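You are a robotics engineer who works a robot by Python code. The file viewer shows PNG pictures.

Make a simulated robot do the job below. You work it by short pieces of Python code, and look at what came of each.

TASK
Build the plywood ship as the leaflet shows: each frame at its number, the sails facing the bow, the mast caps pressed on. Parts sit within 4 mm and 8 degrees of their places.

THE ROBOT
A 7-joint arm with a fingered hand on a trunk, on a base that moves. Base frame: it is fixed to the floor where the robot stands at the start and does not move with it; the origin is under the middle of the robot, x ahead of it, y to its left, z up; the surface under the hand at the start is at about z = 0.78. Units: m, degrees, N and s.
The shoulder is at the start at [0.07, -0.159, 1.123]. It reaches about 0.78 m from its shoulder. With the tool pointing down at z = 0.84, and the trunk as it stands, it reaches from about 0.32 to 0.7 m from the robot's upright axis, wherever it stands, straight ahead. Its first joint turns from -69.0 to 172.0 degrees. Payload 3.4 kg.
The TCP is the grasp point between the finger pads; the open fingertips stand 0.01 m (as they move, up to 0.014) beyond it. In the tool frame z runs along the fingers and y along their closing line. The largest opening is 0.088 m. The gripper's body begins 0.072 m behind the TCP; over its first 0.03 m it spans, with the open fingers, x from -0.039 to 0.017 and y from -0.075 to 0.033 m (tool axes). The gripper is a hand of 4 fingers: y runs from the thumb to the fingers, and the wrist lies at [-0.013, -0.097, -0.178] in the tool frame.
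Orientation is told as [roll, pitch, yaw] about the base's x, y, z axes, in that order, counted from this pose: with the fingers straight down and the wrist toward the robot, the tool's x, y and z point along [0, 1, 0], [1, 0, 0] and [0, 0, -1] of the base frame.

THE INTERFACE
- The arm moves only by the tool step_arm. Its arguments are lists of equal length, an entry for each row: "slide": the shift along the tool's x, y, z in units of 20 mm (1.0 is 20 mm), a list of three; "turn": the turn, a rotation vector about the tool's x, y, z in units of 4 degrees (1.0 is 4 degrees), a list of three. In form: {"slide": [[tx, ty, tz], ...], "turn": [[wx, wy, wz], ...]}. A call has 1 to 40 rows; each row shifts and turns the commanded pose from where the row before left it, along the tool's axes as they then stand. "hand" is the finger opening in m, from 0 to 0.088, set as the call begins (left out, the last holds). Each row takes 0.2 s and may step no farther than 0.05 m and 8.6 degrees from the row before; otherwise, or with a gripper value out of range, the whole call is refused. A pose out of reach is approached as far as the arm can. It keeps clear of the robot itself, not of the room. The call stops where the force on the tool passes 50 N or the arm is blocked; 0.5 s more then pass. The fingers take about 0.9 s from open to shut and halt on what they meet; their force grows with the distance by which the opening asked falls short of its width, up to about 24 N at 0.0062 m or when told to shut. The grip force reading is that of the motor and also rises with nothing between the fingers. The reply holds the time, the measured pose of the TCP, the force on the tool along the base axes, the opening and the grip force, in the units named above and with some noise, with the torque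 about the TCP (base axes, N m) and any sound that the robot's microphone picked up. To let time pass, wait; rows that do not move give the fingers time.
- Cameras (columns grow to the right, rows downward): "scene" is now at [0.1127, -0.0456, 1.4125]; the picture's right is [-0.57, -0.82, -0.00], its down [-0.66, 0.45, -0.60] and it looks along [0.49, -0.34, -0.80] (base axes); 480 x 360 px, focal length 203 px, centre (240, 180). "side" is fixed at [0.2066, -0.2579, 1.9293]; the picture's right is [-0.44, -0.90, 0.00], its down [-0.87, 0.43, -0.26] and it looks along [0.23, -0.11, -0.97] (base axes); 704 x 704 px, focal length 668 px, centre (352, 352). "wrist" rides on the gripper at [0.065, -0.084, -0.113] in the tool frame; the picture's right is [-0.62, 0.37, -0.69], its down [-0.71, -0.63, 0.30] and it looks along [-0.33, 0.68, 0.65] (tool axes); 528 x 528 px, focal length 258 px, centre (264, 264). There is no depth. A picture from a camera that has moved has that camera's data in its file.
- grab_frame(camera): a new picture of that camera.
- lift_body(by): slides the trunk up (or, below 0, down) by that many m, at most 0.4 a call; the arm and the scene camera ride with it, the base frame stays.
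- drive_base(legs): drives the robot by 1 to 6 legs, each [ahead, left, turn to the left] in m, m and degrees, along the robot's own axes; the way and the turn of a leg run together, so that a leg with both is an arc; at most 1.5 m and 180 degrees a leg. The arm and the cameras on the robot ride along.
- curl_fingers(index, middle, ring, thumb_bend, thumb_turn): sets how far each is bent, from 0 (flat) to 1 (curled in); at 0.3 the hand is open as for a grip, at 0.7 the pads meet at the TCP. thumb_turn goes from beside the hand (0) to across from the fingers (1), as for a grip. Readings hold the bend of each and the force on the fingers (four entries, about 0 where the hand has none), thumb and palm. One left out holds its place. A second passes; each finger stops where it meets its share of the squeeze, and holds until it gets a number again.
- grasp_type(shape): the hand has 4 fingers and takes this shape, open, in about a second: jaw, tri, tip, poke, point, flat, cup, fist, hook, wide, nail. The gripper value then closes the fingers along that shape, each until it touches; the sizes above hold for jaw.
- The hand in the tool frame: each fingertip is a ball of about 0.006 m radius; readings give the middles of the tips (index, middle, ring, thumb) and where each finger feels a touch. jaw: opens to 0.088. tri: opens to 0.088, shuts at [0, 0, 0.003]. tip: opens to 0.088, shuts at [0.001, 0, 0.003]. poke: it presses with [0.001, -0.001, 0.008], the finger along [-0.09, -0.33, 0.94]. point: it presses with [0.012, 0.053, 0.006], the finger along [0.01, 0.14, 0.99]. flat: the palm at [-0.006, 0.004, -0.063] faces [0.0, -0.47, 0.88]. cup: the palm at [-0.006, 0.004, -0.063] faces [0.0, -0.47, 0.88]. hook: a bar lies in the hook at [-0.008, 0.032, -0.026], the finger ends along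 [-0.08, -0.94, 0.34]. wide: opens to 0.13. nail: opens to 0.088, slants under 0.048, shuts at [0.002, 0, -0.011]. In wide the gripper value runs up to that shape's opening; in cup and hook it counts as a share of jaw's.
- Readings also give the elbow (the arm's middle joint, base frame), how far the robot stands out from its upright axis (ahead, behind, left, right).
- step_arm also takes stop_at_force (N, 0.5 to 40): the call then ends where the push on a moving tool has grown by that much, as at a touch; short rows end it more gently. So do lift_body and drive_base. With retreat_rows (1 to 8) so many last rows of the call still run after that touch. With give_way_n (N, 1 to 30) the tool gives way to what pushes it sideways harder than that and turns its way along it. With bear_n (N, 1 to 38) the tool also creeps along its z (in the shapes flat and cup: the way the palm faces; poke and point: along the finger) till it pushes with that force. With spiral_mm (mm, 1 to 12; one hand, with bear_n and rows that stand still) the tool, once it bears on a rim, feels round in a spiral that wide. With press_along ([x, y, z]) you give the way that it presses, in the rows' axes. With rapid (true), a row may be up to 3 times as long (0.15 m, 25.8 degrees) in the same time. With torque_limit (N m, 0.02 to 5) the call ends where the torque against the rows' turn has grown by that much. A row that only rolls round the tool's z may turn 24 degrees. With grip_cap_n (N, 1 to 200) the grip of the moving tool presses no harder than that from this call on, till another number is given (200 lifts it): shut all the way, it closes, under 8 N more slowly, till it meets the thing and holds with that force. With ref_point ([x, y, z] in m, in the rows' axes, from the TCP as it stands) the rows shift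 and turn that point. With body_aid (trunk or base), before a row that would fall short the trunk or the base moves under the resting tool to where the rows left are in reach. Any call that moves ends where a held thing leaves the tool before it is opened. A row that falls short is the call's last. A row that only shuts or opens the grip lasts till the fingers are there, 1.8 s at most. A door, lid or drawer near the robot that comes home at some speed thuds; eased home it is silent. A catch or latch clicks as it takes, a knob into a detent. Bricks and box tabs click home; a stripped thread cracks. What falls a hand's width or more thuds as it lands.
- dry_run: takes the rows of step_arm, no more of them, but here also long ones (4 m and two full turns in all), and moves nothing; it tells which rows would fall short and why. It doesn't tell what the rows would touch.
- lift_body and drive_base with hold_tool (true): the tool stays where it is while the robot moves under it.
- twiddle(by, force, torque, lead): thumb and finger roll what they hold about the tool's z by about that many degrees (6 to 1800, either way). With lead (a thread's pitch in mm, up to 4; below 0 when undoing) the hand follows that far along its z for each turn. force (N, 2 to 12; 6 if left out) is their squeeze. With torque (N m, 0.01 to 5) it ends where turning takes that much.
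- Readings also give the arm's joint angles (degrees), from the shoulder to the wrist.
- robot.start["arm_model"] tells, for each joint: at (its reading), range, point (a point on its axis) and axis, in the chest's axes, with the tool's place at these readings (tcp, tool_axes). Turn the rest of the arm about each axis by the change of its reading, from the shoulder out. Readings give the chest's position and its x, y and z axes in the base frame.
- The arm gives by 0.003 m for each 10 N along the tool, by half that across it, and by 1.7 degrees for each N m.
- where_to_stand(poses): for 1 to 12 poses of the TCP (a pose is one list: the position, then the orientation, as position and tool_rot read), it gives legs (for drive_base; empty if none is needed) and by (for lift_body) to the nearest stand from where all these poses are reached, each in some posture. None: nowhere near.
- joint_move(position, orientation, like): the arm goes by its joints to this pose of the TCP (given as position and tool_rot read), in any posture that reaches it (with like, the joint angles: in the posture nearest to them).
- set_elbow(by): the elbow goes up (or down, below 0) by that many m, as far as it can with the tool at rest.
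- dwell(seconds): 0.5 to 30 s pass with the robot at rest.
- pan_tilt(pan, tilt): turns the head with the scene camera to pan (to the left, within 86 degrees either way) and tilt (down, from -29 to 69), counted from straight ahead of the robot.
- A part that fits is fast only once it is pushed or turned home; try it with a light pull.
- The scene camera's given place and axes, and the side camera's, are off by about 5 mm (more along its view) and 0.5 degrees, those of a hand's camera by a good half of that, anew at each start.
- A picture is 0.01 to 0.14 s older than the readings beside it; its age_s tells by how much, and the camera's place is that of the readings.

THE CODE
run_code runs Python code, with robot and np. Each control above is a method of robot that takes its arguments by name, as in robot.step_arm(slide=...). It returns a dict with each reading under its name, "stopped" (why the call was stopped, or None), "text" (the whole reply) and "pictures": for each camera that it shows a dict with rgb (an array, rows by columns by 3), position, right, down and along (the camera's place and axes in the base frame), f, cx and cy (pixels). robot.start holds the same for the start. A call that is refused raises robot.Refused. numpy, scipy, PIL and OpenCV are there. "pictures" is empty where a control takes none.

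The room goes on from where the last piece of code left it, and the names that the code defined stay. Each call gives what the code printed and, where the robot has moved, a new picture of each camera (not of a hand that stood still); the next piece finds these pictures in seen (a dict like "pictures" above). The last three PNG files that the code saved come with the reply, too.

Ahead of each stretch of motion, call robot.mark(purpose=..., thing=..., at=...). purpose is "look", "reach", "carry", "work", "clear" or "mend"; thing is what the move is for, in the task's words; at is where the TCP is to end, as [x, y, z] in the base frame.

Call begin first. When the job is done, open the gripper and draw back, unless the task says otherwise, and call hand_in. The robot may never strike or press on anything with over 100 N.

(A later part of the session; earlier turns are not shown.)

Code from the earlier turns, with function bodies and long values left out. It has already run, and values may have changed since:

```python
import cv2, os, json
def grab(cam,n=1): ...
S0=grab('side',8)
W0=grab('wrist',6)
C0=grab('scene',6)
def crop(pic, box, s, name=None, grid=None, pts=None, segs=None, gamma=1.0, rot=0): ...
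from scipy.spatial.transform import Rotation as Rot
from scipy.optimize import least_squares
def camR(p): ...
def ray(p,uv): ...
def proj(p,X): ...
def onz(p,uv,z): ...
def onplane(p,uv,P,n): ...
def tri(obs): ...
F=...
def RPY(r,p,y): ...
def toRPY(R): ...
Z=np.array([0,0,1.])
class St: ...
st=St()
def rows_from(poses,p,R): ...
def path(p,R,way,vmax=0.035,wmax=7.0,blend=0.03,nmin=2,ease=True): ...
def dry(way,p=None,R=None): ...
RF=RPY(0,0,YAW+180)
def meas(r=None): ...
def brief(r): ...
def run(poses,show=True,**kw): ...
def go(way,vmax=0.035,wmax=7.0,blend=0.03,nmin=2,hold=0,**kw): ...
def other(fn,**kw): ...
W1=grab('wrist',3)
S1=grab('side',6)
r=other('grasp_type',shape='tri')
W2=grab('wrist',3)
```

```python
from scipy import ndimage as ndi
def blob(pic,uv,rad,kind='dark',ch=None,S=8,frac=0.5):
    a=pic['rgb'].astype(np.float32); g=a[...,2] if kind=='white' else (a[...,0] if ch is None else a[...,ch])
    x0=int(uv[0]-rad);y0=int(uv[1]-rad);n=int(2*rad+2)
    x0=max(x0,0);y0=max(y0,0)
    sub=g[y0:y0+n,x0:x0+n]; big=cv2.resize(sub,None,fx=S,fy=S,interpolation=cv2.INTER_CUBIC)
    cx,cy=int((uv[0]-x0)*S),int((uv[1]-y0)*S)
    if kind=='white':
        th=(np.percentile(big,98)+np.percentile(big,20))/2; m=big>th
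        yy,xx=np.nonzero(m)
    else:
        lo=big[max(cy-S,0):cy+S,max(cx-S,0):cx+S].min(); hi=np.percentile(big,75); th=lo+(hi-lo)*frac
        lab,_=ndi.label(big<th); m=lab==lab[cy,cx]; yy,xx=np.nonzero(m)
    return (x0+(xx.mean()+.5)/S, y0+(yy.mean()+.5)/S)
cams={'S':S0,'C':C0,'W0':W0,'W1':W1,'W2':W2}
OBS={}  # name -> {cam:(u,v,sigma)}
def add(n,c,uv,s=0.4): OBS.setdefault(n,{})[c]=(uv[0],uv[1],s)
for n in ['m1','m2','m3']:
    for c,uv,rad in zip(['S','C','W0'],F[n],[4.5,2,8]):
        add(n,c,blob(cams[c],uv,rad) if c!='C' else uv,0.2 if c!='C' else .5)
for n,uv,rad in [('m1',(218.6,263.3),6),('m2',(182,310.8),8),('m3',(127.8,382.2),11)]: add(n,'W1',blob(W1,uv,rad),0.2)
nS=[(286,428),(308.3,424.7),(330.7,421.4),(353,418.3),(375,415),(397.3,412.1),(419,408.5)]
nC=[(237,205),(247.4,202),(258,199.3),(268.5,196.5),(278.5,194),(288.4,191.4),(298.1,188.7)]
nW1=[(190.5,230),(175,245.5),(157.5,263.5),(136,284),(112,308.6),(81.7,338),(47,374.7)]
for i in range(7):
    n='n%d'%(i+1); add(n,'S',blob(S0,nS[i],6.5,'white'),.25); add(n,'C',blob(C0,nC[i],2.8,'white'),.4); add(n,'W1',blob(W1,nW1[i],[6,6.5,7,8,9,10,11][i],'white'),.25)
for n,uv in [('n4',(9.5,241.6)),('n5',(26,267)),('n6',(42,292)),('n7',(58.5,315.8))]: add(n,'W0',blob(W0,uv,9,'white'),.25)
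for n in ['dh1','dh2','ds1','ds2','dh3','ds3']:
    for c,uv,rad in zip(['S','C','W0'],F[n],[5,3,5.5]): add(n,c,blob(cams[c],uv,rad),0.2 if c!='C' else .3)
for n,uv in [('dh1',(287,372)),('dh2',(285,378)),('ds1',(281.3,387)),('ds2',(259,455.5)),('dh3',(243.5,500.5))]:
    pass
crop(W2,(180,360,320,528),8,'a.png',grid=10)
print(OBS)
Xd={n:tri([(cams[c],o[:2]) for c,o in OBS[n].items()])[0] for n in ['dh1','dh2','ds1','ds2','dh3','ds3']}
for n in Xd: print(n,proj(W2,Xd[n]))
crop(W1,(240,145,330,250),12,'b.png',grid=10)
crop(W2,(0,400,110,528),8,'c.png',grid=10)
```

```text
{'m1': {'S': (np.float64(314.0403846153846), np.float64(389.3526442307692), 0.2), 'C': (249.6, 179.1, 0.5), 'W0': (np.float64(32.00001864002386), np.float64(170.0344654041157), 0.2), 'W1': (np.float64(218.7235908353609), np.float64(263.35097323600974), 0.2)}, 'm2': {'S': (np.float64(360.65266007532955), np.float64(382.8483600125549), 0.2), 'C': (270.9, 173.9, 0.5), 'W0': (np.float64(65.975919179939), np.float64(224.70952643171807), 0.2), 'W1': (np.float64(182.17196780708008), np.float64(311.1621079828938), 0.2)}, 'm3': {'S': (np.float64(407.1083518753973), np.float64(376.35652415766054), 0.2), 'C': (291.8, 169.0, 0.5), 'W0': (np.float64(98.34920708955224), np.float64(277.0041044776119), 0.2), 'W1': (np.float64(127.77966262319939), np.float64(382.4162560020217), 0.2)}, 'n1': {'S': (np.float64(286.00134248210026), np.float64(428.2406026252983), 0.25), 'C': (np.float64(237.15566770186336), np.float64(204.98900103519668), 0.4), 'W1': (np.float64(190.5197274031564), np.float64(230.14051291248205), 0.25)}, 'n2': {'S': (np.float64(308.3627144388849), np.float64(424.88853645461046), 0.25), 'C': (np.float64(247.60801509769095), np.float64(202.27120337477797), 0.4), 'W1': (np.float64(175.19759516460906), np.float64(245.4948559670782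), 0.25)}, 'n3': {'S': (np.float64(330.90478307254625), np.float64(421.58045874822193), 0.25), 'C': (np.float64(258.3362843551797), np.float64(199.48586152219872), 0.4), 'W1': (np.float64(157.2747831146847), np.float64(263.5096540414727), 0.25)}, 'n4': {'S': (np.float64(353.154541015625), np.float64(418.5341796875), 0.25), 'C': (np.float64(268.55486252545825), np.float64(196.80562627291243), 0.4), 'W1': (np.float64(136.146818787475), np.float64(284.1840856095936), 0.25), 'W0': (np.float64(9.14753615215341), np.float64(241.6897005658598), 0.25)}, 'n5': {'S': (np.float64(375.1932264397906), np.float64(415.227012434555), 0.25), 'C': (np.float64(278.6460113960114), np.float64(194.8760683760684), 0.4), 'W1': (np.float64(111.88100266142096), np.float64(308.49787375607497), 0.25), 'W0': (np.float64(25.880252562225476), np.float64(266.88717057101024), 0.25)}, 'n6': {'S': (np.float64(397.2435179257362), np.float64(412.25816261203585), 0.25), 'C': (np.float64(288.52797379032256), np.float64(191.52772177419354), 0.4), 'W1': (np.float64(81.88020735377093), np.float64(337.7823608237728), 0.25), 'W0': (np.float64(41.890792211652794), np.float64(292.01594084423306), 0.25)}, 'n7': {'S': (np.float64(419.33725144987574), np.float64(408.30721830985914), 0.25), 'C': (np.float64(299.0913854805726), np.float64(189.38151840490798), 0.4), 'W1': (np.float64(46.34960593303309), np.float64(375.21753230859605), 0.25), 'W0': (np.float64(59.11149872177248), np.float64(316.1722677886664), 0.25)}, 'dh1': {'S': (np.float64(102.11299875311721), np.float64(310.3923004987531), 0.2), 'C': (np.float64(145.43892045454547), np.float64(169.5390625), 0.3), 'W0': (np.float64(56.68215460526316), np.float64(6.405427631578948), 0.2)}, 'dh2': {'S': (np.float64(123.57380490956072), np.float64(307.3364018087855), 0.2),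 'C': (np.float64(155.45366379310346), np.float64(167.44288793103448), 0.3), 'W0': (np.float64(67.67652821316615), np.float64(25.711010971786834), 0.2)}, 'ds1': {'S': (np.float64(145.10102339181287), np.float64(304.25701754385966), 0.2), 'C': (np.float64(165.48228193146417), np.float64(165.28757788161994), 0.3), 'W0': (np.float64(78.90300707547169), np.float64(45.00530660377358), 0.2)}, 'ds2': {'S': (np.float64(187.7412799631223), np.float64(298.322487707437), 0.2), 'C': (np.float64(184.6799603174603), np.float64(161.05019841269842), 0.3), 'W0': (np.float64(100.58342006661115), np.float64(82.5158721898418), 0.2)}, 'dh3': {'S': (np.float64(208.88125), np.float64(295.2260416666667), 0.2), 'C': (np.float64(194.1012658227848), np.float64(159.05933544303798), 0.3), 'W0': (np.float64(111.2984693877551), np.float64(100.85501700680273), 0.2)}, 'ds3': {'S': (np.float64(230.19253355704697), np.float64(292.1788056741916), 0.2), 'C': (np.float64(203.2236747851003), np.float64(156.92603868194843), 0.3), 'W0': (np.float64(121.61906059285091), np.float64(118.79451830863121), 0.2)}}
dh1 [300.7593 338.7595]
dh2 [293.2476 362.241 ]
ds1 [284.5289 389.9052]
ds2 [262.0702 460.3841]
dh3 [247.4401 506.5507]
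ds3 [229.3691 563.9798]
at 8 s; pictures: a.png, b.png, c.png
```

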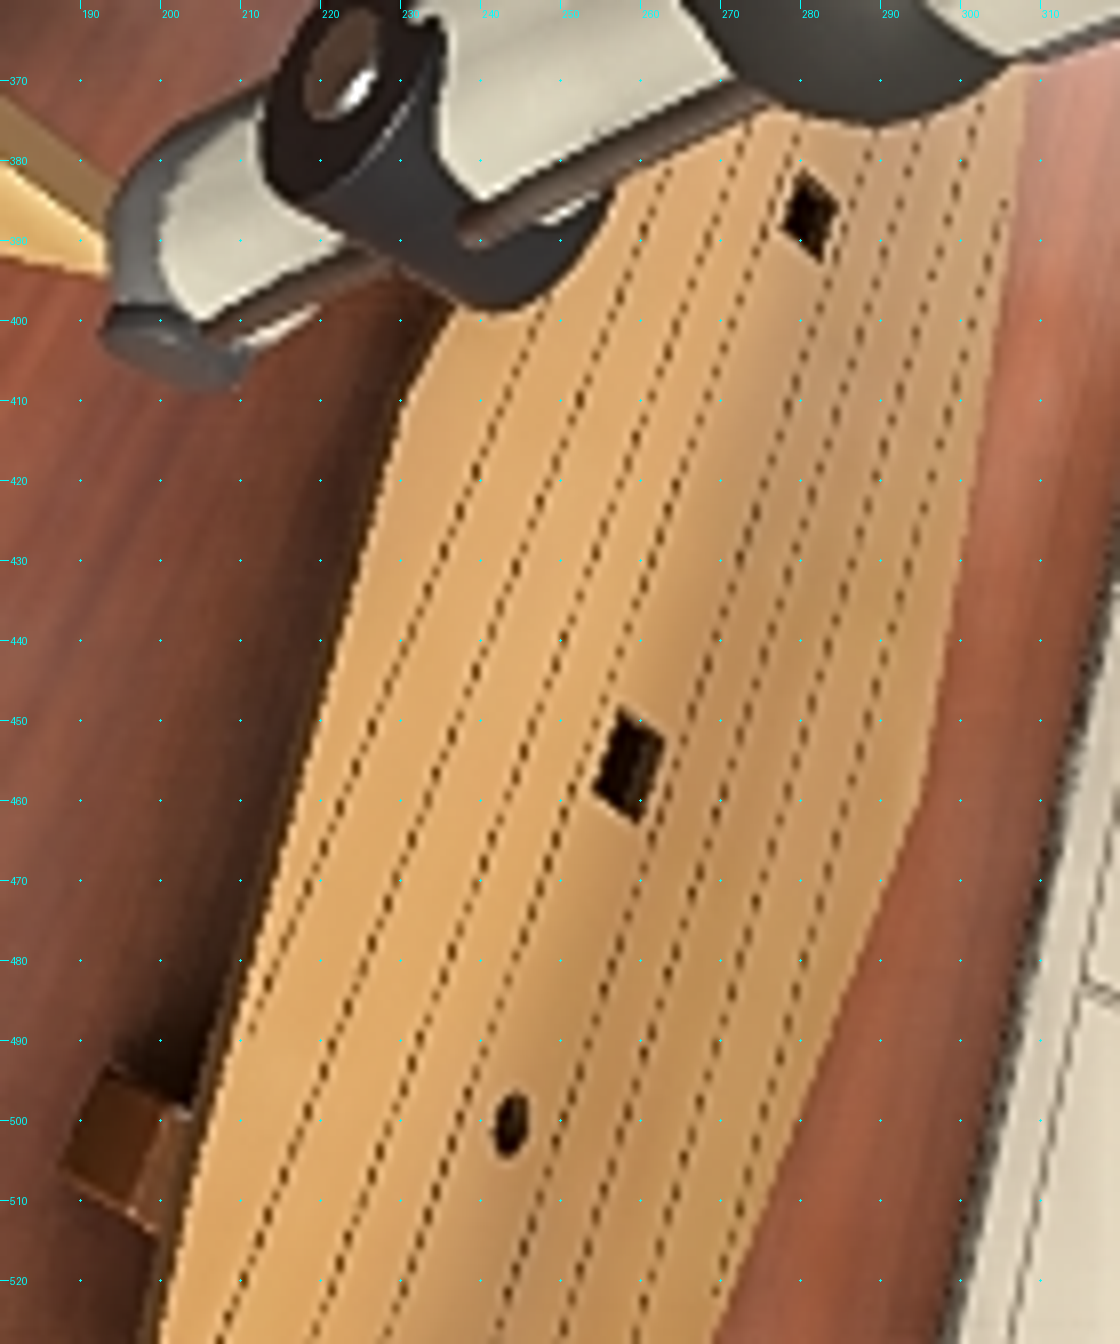

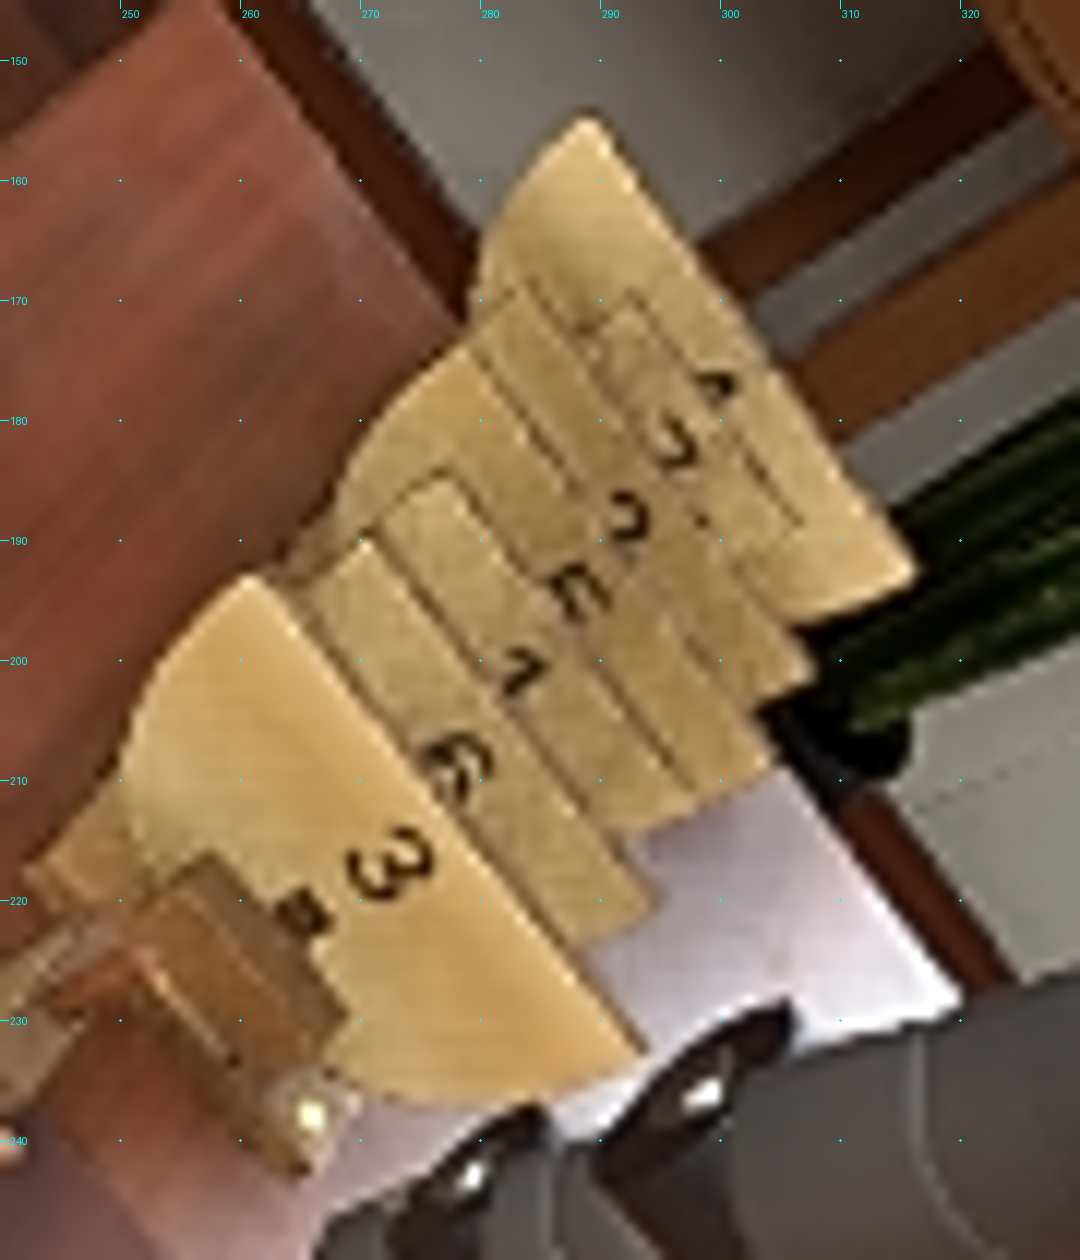

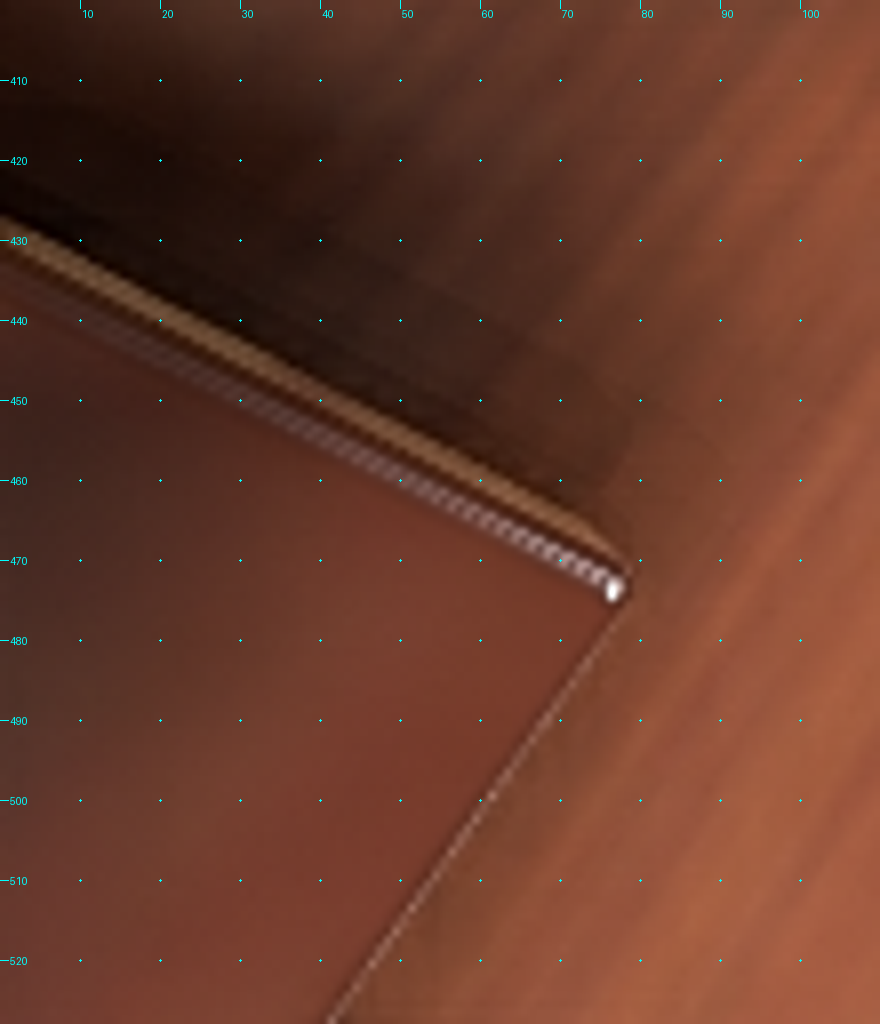

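```python
for n,uv in [('ds1',(281.3,387)),('ds2',(258.6,455.8)),('dh3',(243.8,500.6))]: add(n,'W2',blob(W2,uv,9),0.25)
# frame top corners on the +u face: N near robot, B back
fc={'3N':{'W2':(95.7,316.7),'W1':(260.8,192.5),'S':(191.8,415.8)},
'3B':{'W1':(294.2,232.8),'S':(187.3,357.2),'W0':(26.0,48.0)},
'6N':{'W2':(138.7,295.5),'W1':(270.5,189.6),'S':(172.7,411.8)},
'6B':{'W2':(209.4,354.8),'W1':(295.0,220.8),'S':(169.6,366.0),'W0':(4.8,26.0)},
'1N':{'W2':(165.8,271.8),'W1':(277.2,184.6),'S':(154.6,412.9)},
'1B':{'W2':(223.3,324.5),'W1':(298.0,211.2),'S':(151.6,370.2)},
'5N':{'W2':(177.2,242.0),'W1':(278.5,173.5),'S':(136.5,421.7)},
'5B':{'W2':(244.3,307.5),'W1':(304.7,208.5),'S':(133.3,366.4)},
'2N':{'W2':(197.8,226.4),'S':(117.6,422.6)},
'2B':{'W2':(253.9,285.5),'W1':(308.2,201.5),'S':(115.0,370.8)},
'7N':{'W2':(223.0,223.6),'S':(99.0,415.2)},
'7B':{'W2':(254.2,258.0),'S':(97.8,383.5)},
'4N':{'W2':(218.7,190.7),'W1':(288.7,154.8),'S':(82.0,434.8)},
'4B':{'W1':(316.4,192.6),'S':(79.0,369.8)},
'screw':{'W2':(146.5,388.6),'W1':(265.9,237.8),'W0':(9.0,78.7),'S':(199.8,375.7)}}
for n,d in fc.items():
    for c,uv in d.items(): add(n,c,uv,0.4)
cal={'W':np.zeros(6),'S':np.zeros(6),'C':np.zeros(6)}
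def fixcam(p,x):
    R=camR(p); R2=R@Rot.from_rotvec(x[3:6]).as_matrix(); q=dict(p)
    q['position']=np.array(p['position'])+R@x[:3]; q['right'],q['down'],q['along']=R2.T; return q
def BA(verbose=True):
    names=[n for n in OBS if len(OBS[n])>=2]
    X0=np.array([tri([(fixcam(cams[c],cal[c[0]]),o[:2]) for c,o in OBS[n].items()])[0] for n in names])
    percam={c:([i for i,n in enumerate(names) if c in OBS[n]]) for c in cams}
    percam={c:(np.array(ix),np.array([OBS[names[i]][c] for i in ix])) for c,ix in percam.items() if ix}
    pri=np.concatenate([[.003]*3,[np.radians(.3)]*3,[.005,.005,.01],[np.radians(.5)]*3,[.005,.005,.01],[np.radians(.5)]*3])
    def res(x,det=False):
        cc={'W':x[:6],'S':x[6:12],'C':x[12:18]}; X=x[18:].reshape(-1,3); out=[x[:18]/pri]; D={}
        for c,(ix,o) in percam.items():
            e=proj(fixcam(cams[c],cc[c[0]]),X[ix])-o[:,:2]; out.append((e/o[:,2:]).ravel()); D[c]=(ix,e)
        return D if det else np.concatenate(out)
    s=least_squares(res,np.concatenate([cal['W'],cal['S'],cal['C'],X0.ravel()]),loss='soft_l1',f_scale=1.5,x_scale=0.003)
    cov=np.linalg.inv(s.jac.T@s.jac); sd=np.sqrt(np.diag(cov))
    for i,k in enumerate('WSC'):
        cal[k]=s.x[6*i:6*i+6].copy()
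        if verbose: print(k,cal[k][:3]*1000,np.degrees(cal[k][3:]),'+-',sd[6*i:6*i+3]*1000,np.degrees(sd[6*i+3:6*i+6]))
    if verbose:
        for c,(ix,e) in res(s.x,True).items():
            j=np.argmax(np.linalg.norm(e,axis=1)); print(c,len(ix),'rms',np.sqrt((e**2).mean()).round(2),'worst',names[ix[j]],e[j].round(2))
    return dict(zip(names,s.x[18:].reshape(-1,3)))
X=BA()
for n in X: print(n,X[n])
```

```text
W [ 0.8191  0.6373 -1.6036] [-0.1723  0.0421 -0.0225] +- [1.9907 0.9248 1.9258] [0.0512 0.0668 0.0352]
S [1.8841 1.9072 3.514 ] [-0.0454 -0.1103 -0.1338] +- [3.5728 2.695  3.0634] [0.1365 0.1766 0.0429]
C [2.5637 2.8447 4.3513] [-0.1278 -0.2931 -0.1078] +- [3.5658 3.8366 3.0815] [0.2948 0.2645 0.1469]
S 31 rms 0.14 worst 6N [ 0.49 -0.09]
C 16 rms 0.23 worst n7 [-0.88 -0.33]
W0 16 rms 0.09 worst screw [-0.12  0.26]
W1 22 rms 0.19 worst 1N [-0.46 -0.37]
W2 16 rms 0.12 worst 4N [-0.28  0.1 ]
m1 [ 0.4266 -0.2984  0.8734]
m2 [ 0.4033 -0.3704  0.873 ]
m3 [ 0.3799 -0.4426  0.8728]
n1 [ 0.4008 -0.2302  0.8076]
n2 [ 0.3894 -0.2663  0.8076]
n3 [ 0.3779 -0.3028  0.8076]
n4 [ 0.3661 -0.3387  0.8072]
n5 [ 0.3548 -0.3744  0.8072]
n6 [ 0.3428 -0.4103  0.8074]
n7 [ 0.3325 -0.4471  0.8063]
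dh1 [ 0.7352 -0.0256  0.8027]
dh2 [ 0.7234 -0.0616  0.803 ]
ds1 [ 0.712  -0.098   0.8032]
ds2 [ 0.6891 -0.1702  0.8032]
dh3 [ 0.6781 -0.2062  0.8028]
ds3 [ 0.6664 -0.2424  0.8032]
3N [ 0.4809 -0.1019  0.8444]
3B [ 0.574  -0.1333  0.848 ]
6N [ 0.5001 -0.077   0.8452]
6B [ 0.5731 -0.1011  0.8472]
1N [ 0.512  -0.0492  0.8452]
1B [ 0.5792 -0.0715  0.8471]
5N [ 0.5109 -0.0174  0.8452]
5B [ 0.5989 -0.046   0.8467]
2N [0.5235 0.0112 0.8446]
2B [ 0.606  -0.0164  0.8463]
7N [0.5486 0.0342 0.8441]
7B [0.5985 0.0168 0.8458]
4N [0.5304 0.0702 0.845 ]
4B [0.6335 0.0364 0.8469]
screw [ 0.5523 -0.133   0.7922]
at 8 s; pictures: none, as the robot has not moved
```

```python
YAW=-107.9
U=np.array([np.cos(np.radians(YAW)),np.sin(np.radians(YAW)),0]); V=np.array([-U[1],U[0],0]); RF=RPY(0,0,YAW+180)
O=np.mean([X['m1'],X['m2'],X['m3']],0); O[2]=0
B=np.array([U,V,Z]).T
def sh(P): return (np.asarray(P)-O)@B      # base -> ship
def bs(u,v=None,z=None):
    q=np.array(u,float) if v is None else np.array([u,v,z],float); return O+q@B.T
def fx(p,k='W'): return fixcam(p,cal[k])
def on_u(p,uv,u): return sh(onplane(p,uv,bs(u,0,0),U))
def on_v(p,uv,v): return sh(onplane(p,uv,bs(0,v,0),V))
def on_z(p,uv,z): return sh(onz(p,uv,z))
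w0,w1,w2=fx(W0),fx(W1),fx(W2); s0=fx(S0,'S'); s1=fx(S1,'S'); c0=fx(C0,'C')
mm=lambda a:np.round(np.asarray(a)*1000,1)
for n in X: print(n,mm(sh(X[n])),end='; ')
print('\nsocket outer',[mm(on_z(w1,uv,.873)) for uv in [(126.3,367),(143.3,379.6),(129.3,398.2),(111.5,385.5)]])
print('socket inner',[mm(on_z(w1,uv,.873)) for uv in [(127.7,374.5),(136,380.5),(128,390.2),(119.8,384)]])
print('keel top',[mm(on_z(w1,uv,.873)) for uv in [(136,362.3),(144.7,368),(144.5,353.5),(151.8,358),(101.5,407.5),(110.6,413),(110,397),(118.5,402.5),(164.3,327),(171.3,332)]])
print('slot7 bottom',[mm(on_v(w1,uv,-.0045)) for uv in [(92.3,405.3),(98,398),(108,399),(126,363.5),(130,358)]])
print('peg',mm(on_v(w1,(166.3,341),0)),mm(on_v(w1,(158.5,343),0)))
for k,uvs in {'1':[(176.3,303.5),(182.7,309),(162.5,297.3),(188,319.7)],'6':[(156.5,328.8),(164,334.5)],'3':[(133.5,359),(141.3,364.3),(91,324),(100,341),(158,383.5)],'5':[(193,282.5),(199.3,287.5)]}.items():
    uu=(sh(X[k+'N'])[0]+sh(X[k+'B'])[0])/2
    print(k,'slot',[mm(on_u(w2,uv,uu)) for uv in uvs])
for k in '1234567':
    if 'W2' in fc[k+'B']: print(k,[mm(on_z(w2,fc[k+e]['W2'],.846)) for e in 'NB'])
print('thick',mm(on_z(w2,(101.3,311.5),.846)-on_z(w2,(95.7,316.7),.846)),mm(on_z(w2,(143,291.5),.846)-on_z(w2,(138.7,295.5),.846)))
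p,R=meas(); tips=[p+R@np.array(t) for t in st.last['fingertips']]
def circ(cam,P,r):
    uv=proj(cam,P); d=(P-cam['position'])@cam['along']; rr=cam['f']*r/d
    return [(uv[0]+rr*np.cos(a),uv[1]+rr*np.sin(a)) for a in np.linspace(0,2*np.pi,30)]
crop(W2,(180,220,330,420),7,'a.png',segs=[circ(w2,t,.006) for t in tips],pts=[proj(W2,t) for t in tips],gamma=.7)
```

```text
m1 [-75.7   0.  873.4]; m2 [ -0.1   0.  873. ]; m3 [ 75.8  -0.1 872.8]; n1 [-132.7  -45.4  807.6]; n2 [-94.9 -45.2 807.6]; n3 [-56.6 -45.  807.6]; n4 [-18.8 -45.2 807.2]; n5 [ 18.6 -45.  807.2]; n6 [ 56.5 -45.3 807.4]; n7 [ 94.7 -43.8 806.3]; dh1 [-430.2  209.8  802.7]; dh2 [-392.3  209.7  803. ]; ds1 [-354.2  210.   803.2]; ds2 [-278.5  210.4  803.2]; dh3 [-240.8  211.   802.8]; ds3 [-202.8  211.   803.2]; 3N [-279.4   -8.7  844.4]; 3B [-278.2   89.5  848. ]; 6N [-309.     2.   845.2]; 6B [-308.6   78.8  847.2]; 1N [-339.1    4.7  845.2]; 1B [-338.6   75.5  847.1]; 5N [-369.    -6.1  845.2]; 5B [-368.9   86.4  846.7]; 2N [-400.1   -2.9  844.6]; 2B [-399.2   84.1  846.3]; 7N [-429.7   13.9  844.1]; 7B [-428.6   66.7  845.8]; 4N [-458.4  -14.5  845. ]; 4B [-458.    94.   846.9]; screw [-271.7   68.8  792.2]; 
socket outer [array([ 67.7,  -9. , 873. ]), array([ 67.9,   9.1, 873. ]), array([ 83.9,   8.7, 873. ]), array([ 83.5,  -9. , 873. ])]
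socket inner [array([ 71.4,  -4.2, 873. ]), array([ 71.5,   4.4, 873. ]), array([ 80. ,   3.9, 873. ]), array([ 79.7,  -4.6, 873. ])]
keel top [array([ 60.8,  -5.1, 873. ]), array([ 60.4,   4. , 873. ]), array([ 51.5,  -3.9, 873. ]), array([ 50.9,   3.8, 873. ]), array([ 98.1,  -4.6, 873. ]), array([ 98. ,   3.6, 873. ]), array([ 90.1,  -4.4, 873. ]), array([ 90. ,   3.7, 873. ]), array([ 23.3,  -4.5, 873. ]), array([ 22.7,   3.9, 873. ])]
slot7 bottom [array([ 98. ,  -4.5, 845.3]), array([ 92. ,  -4.5, 844.7]), array([ 91.7,  -4.5, 872.5]), array([ 60. ,  -4.5, 845.1]), array([ 54.2,  -4.5, 843.7])]
peg [ 37.9  -0.  890.2] [ 38.1   0.  874.4]
1 slot [array([-338.9,   36.1,  814.8]), array([-338.9,   44.4,  815.1]), array([-338.9,   23.9,  805.2]), array([-338.9,   58.3,  805.2])]
6 slot [array([-308.8,   36.3,  815.1]), array([-308.8,   44.7,  816. ])]
3 slot [array([-278.8,   36.7,  816.7]), array([-278.8,   44.2,  817.8]), array([-278.8,   -6.1,  824.8]), array([-278.8,    9.9,  799.7]), array([-278.8,   72.4,  799. ])]
5 slot [array([-368.9,   36.3,  813.7]), array([-368.9,   44.5,  815.1])]
1 [array([-338.6,    4.6,  846. ]), array([-339.1,   76. ,  846. ])]
2 [array([-398.9,   -3.1,  846. ]), array([-399.4,   83.9,  846. ])]
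5 [array([-368.3,   -6.2,  846. ]), array([-369.6,   86.7,  846. ])]
6 [array([-308.5,    2. ,  846. ]), array([-308.9,   79.3,  846. ])]
7 [array([-427.8,   13.7,  846. ]), array([-428.4,   66.6,  846. ])]
thick [-4.7  0.1  0. ] [-4.5  0.2  0. ]
at 8 s; pictures: a.png
```

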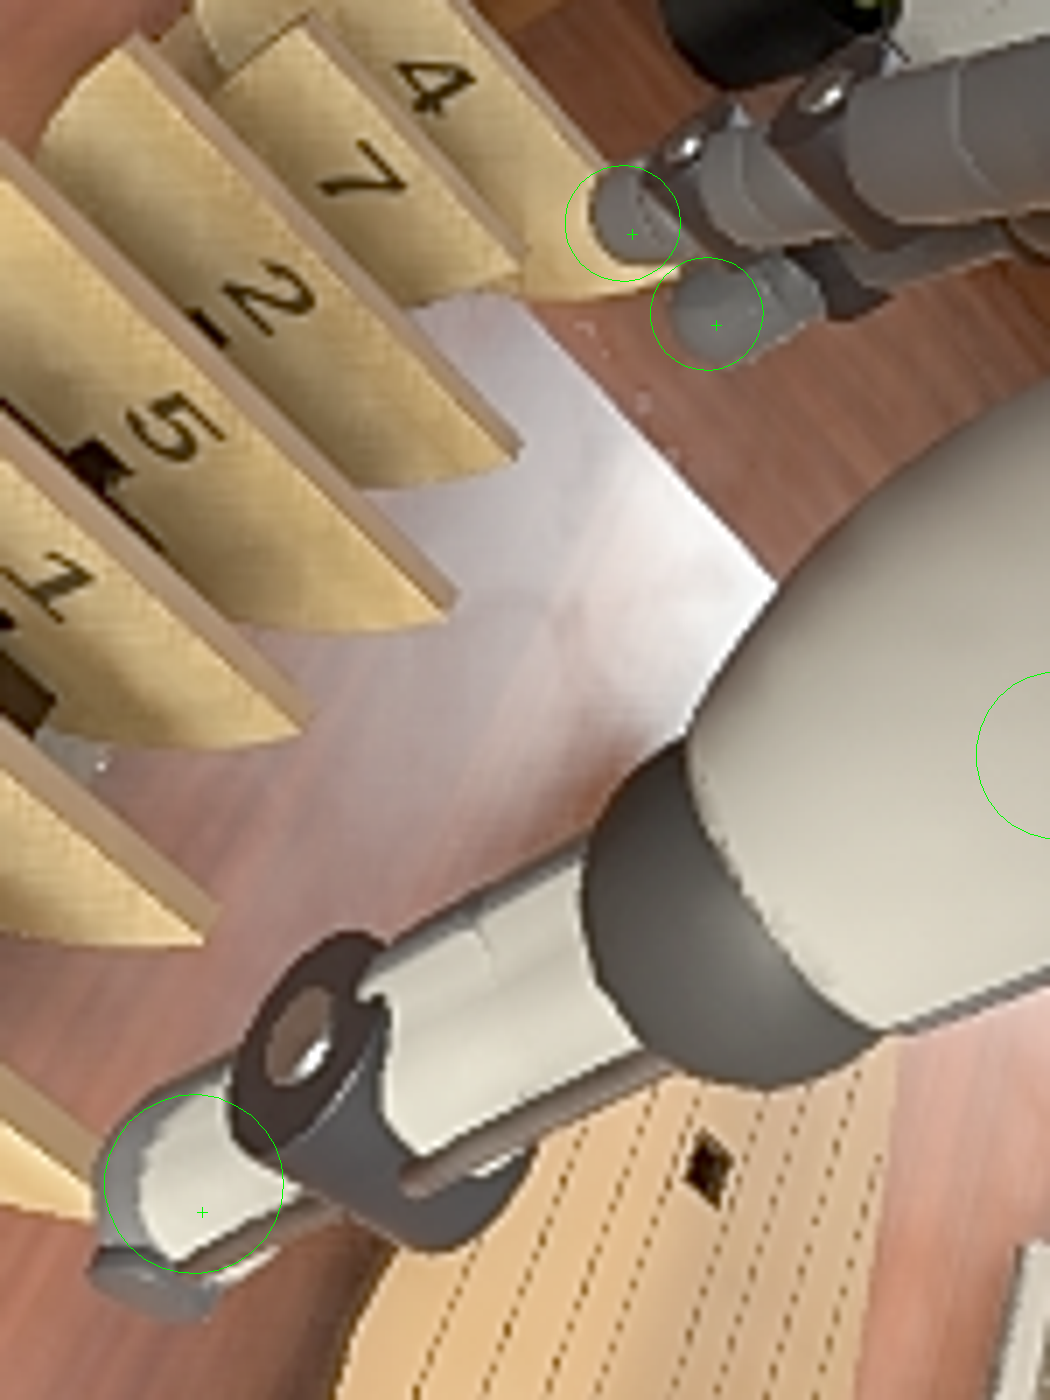

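```python
def sync(): st.p,st.R=meas()
def shp(r=None):
    p,R=meas(r); return mm(sh(p)), np.round(Rot.from_matrix(B.T@R@RF.T@B).as_rotvec(degrees=True),2)
_brief=brief
def brief(r):
    p,R=meas(r); F_=np.array(r['contact_force'])@B; M_=np.array(r['moment'])@B
    print('t',r['t'],'stop',r['stopped'],'| ship',mm(sh(p)),'rot',r['tool_rot'],'err',mm((p-st.p)@B),'F',F_.round(1),'M',M_.round(2),'w',r['gripper_width'],'g',r['grasp_force'],'ff',r['finger forces'])
    known={'stopped','text','t','position','tool_rot','contact_force','moment','gripper_width','grasp_force','shape','bend','finger forces','fingertips','joint angles','elbow','trunk travel left (down, up)','robot x, y, heading','stands out','chest position','chest axes','head pan, tilt','pictures',"joints allow a turn about the tool's z of"}
    ex={k:v for k,v in r.items() if k not in known}
    if ex: print('   ',ex)
def G(u,v,z): return bs(u/1000,v/1000,z/1000)
rack={'3':-281.0,'6':-311.0,'1':-341.1,'5':-371.2,'2':-401.4,'7':-430.8,'4':-460.6}; RV=40.3
sync()
r=go([(G(rack['1'],RV+24,872),RF)],hand=0.016,vmax=0.025,hold=1); print(r['fingertips'])
W3=grab('wrist',3); w3=fx(W3)
def tipsegs(cam):
    p,R=meas(); return [circ(cam,p+R@np.array(t),.006) for t in st.last['fingertips']]
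crop(W3,(120,220,340,440),6,'a.png',segs=tipsegs(w3),gamma=.7,grid=20)
```

```text
t 9.4 stop None | ship [-339.9   64.6  874. ] rot [0.0, -0.1, 72.2] err [1.2 0.3 2. ] F [-0.1  0.9  0.3] M [ 0.   -0.01 -0.02] w 0.0155 g 0.0 ff [0.0, 0.0, 0.1, 0.1, 0.1, 0.0]
[[0.0071, 0.0141, 0.0047], [-0.0069, 0.014, 0.003], [-0.021, -0.0058, -0.0466], [-0.0004, -0.0142, 0.003]]
at 9 s; pictures: scene, wrist, side, a.png
```

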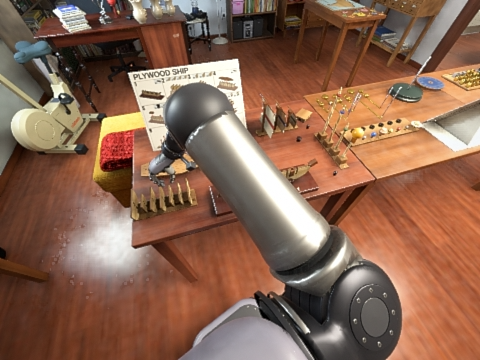

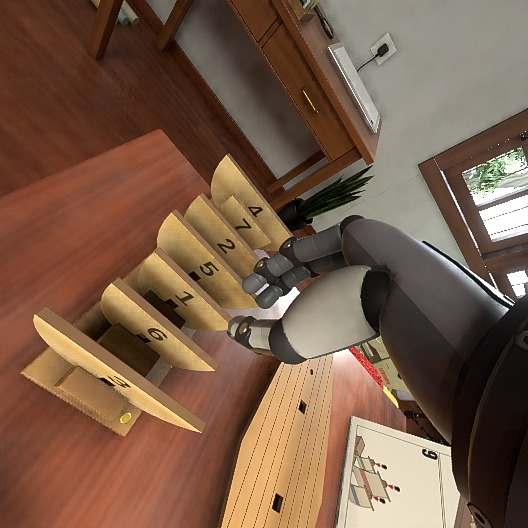

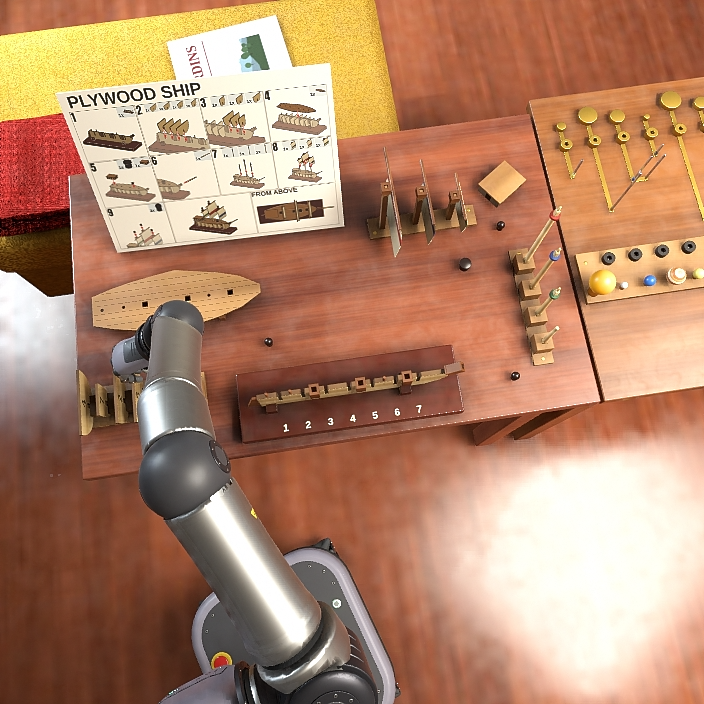

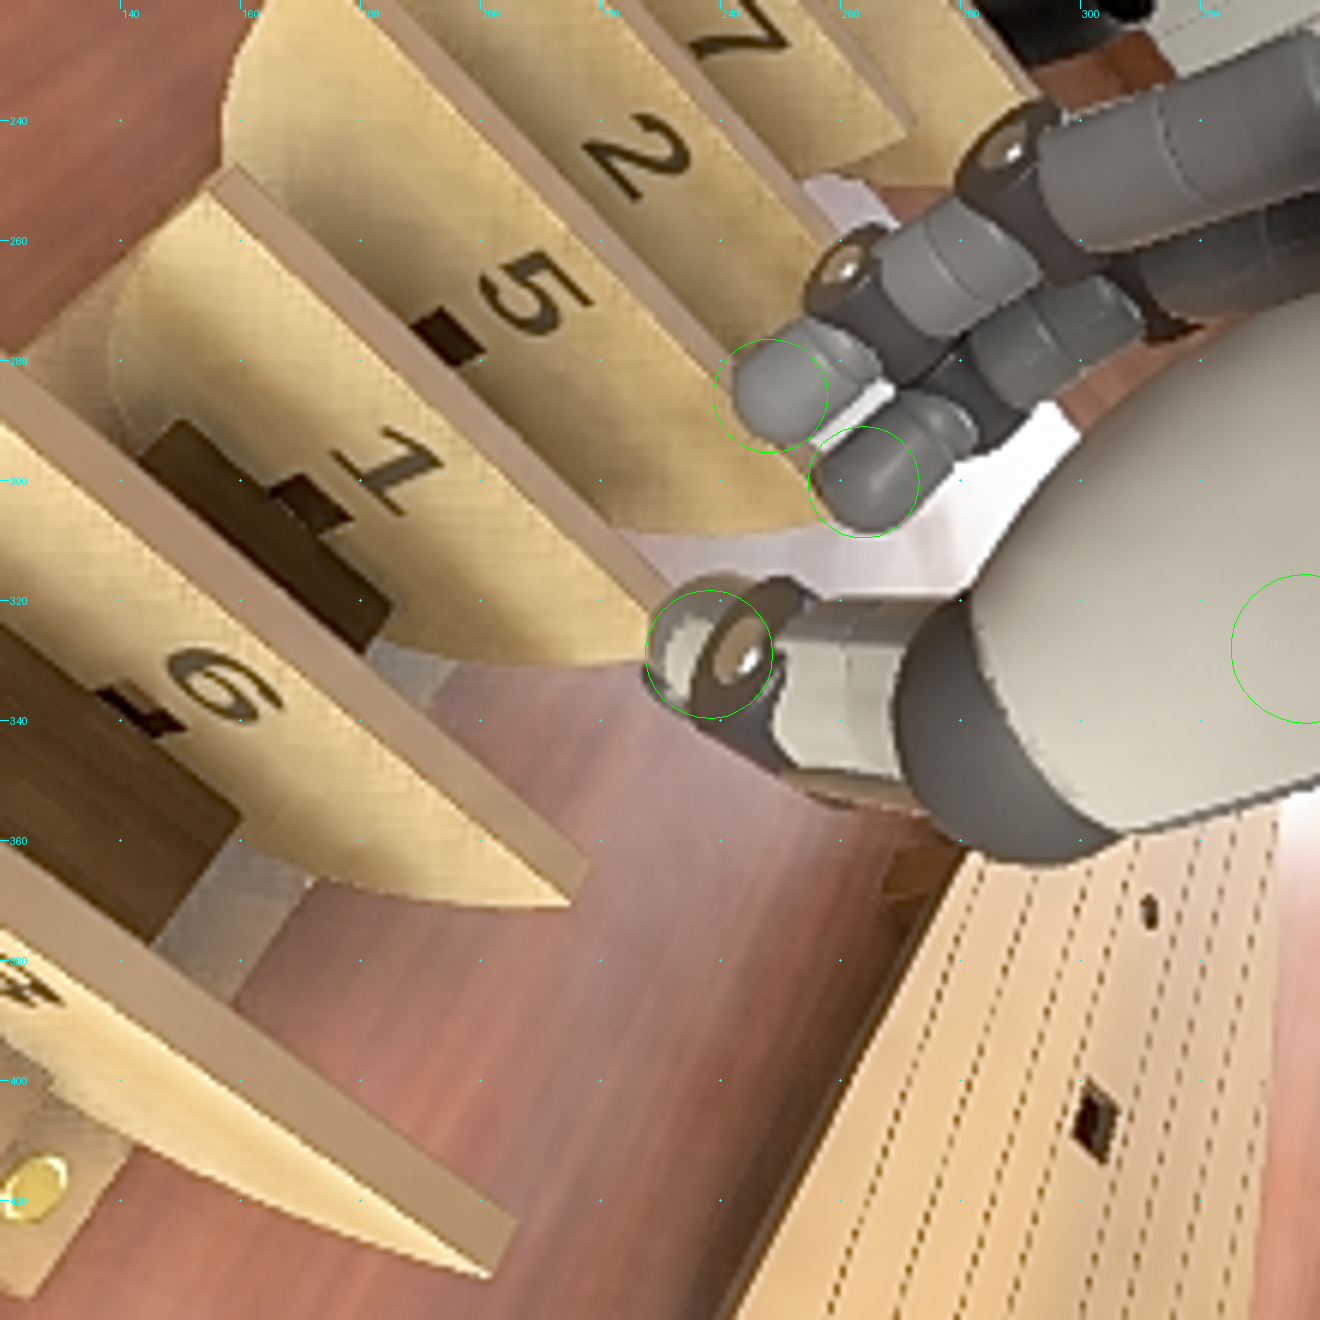

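```python
def tool_on_x(cam,uv,x,r=None):
    p,R=meas(r); P=onplane(cam,uv,p+R[:,0]*x,R[:,0]); return R.T@(P-p)
print('index DIP',mm(tool_on_x(w3,(260.5,265),.012)),'PIP',mm(tool_on_x(w3,(288,245.5),.013)),'thumb IP',mm(tool_on_x(w3,(243,328),.006)))
cams['W3']=W3
for n,uv in {'6B':(215.5,371),'3B':(202.3,432.8),'1N':(154.5,251.3),'screw':(125.8,418)}.items(): add(n,'W3',uv,.35)
for n,uv in [('dh1',(311.5,372)),('dh2',(302.5,407)),('ds2',(277.5,502.5))]: print(n,proj(w3,X[n]))
print(proj(w3,X['ds1']))
add('dh2','W3',blob(W3,(311.5,372),5),.25); add('ds1','W3',blob(W3,(302.5,407),10),.25); add('ds2','W3',blob(W3,(277.5,502.5),13),.25)
X=BA()
w0,w1,w2,w3=fx(W0),fx(W1),fx(W2),fx(W3)
for n in ['m1','m2','m3','1N','1B','6N','6B','3N','3B']: print(n,mm(sh(X[n])),end='; ')
```

```text
index DIP [12.  25.  -4.9] PIP [ 13.   32.5 -25.6] thumb IP [  6.  -21.2 -12.4]
dh1 [319.6326 343.7993]
dh2 [312.0758 372.8474]
ds2 [277.7638 505.1115]
[302.9986 408.2407]
W [ 1.0964  0.5044 -1.8842] [-0.1529  0.0391 -0.0459] +- [2.0146 0.9248 1.9283] [0.0441 0.0571 0.033 ]
S [3.6423 1.8772 2.3171] [-0.0409 -0.2078 -0.1558] +- [3.6169 2.6534 3.0922] [0.1335 0.1786 0.0425]
C [2.6704 2.6951 3.0948] [-0.1363 -0.3229 -0.1699] +- [3.5928 3.8278 3.0861] [0.2942 0.2661 0.1438]
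S 31 rms 0.19 worst 3B [-0.7   0.11]
C 16 rms 0.23 worst n7 [-0.91 -0.32]
W0 16 rms 0.1 worst 6B [-0.13  0.31]
W1 22 rms 0.2 worst 1B [0.24 0.62]
W2 16 rms 0.29 worst ds2 [-0.11 -0.84]
W3 7 rms 0.19 worst ds1 [0.11 0.34]
m1 [-75.8   0.  873.7]; m2 [ -0.1  -0.  873.4]; m3 [ 75.7  -0.1 873.3]; 1N [-339.6    4.7  845.4]; 1B [-339.    75.6  847.1]; 6N [-309.2    1.9  845.4]; 6B [-309.4   78.9  846.8]; 3N [-279.5   -8.8  844.8]; 3B [-280.3   90.2  846.4];
at 9 s; pictures: none, as the robot has not moved
```

```python
rack={'3':-281.8,'6':-311.6,'1':-341.5,'5':-371.5,'2':-401.5,'7':-431.2,'4':-461.0}
sync()
r=go([(G(rack['1']+0.7,RV+24,843),RF)],hand=0.012,vmax=0.012,stop_at_force=3); print(r['fingertips'])
W4=grab('wrist',2); w4=fx(W4)
crop(W4,(120,220,340,440),5,'a.png',segs=tipsegs(w4),gamma=.7,grid=20)
```

```text
t 11.5 stop None | ship [-341.3   64.6  842.5] rot [0.0, -0.1, 72.2] err [-0.5  0.3 -0.5] F [-0.9  0.3 -0.2] M [0.   0.02 0.02] w 0.0135 g 0.1 ff [0.0, 0.0, 0.0, 0.0, 0.1, 0.1]
[[0.0072, 0.0119, 0.0033], [-0.0069, 0.0119, 0.0037], [-0.021, -0.0058, -0.0466], [0.0001, -0.0133, 0.0019]]
at 12 s; pictures: scene, wrist, side, a.png
```

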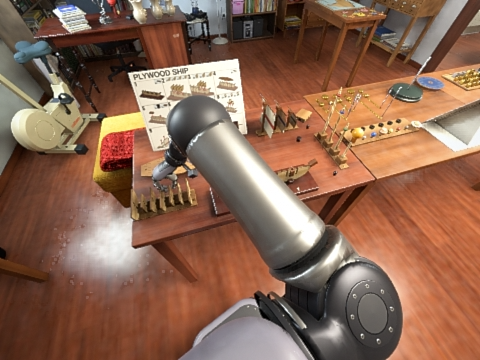

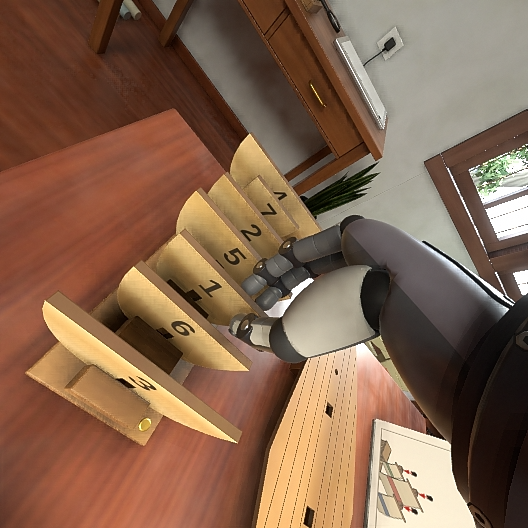

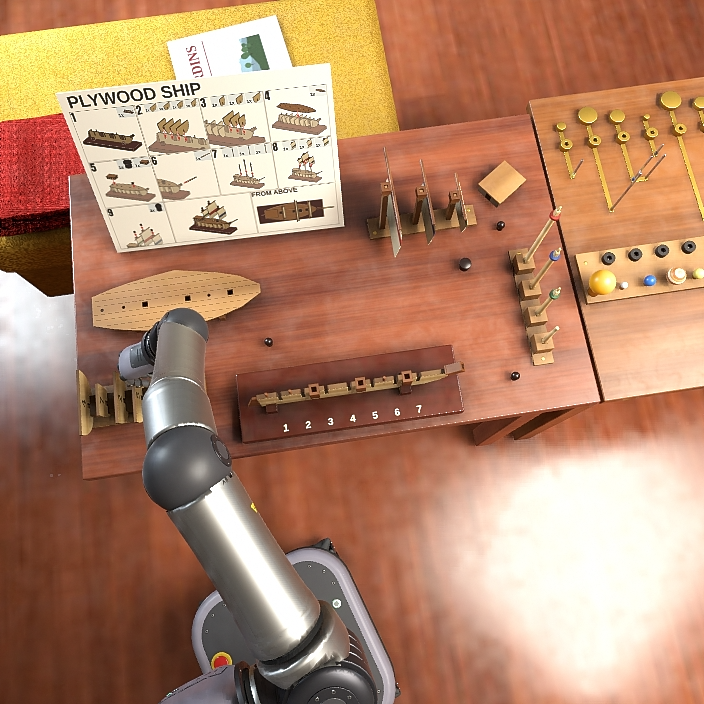

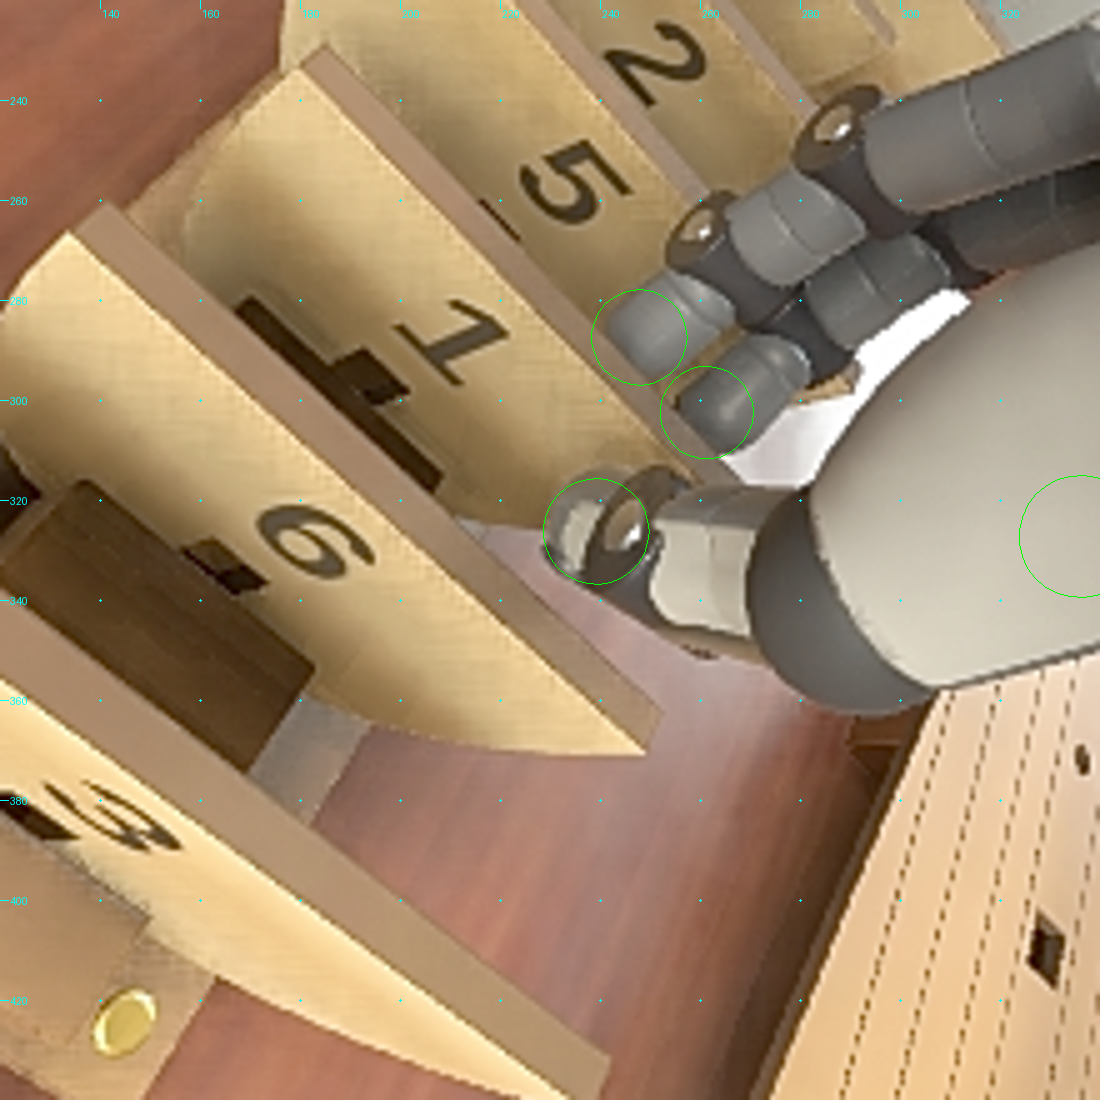

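```python
def grip(w,n=1,**kw): return run([(st.p,st.R)]*n,hand=w,**kw)
r=grip(0.0); print(r['fingertips'],r['bend'])
W5=grab('wrist',2); w5=fx(W5)
crop(W5,(120,220,340,440),5,'a.png',segs=tipsegs(w5),gamma=.7,grid=20)
```

```text
t 13.3 stop None | ship [-341.7   65.   842.3] rot [-0.2, -0.1, 72.2] err [-0.9  0.7 -0.7] F [-1.5  1.  -0.3] M [ 0.02  0.03 -0.06] w 0.0 g 24.0 ff [12.7, 10.9, 0.0, 0.0, 22.5, 0.0]
    {'mean force': [0.57, 0.34, 0.15], 'touch': [[0.0105, 0.0022, 0.0033], [-0.0053, 0.0021, 0.0037], None, [0.0008, -0.003, 0.0021]]}
[[0.0102, 0.005, 0.0033], [-0.0064, 0.0051, 0.0019], [-0.0217, -0.0072, -0.053], [0.001, -0.0068, 0.0013]] [0.7, 0.71, 1.0, 0.69, 1.0]
at 13 s; pictures: scene, wrist, side, a.png
```

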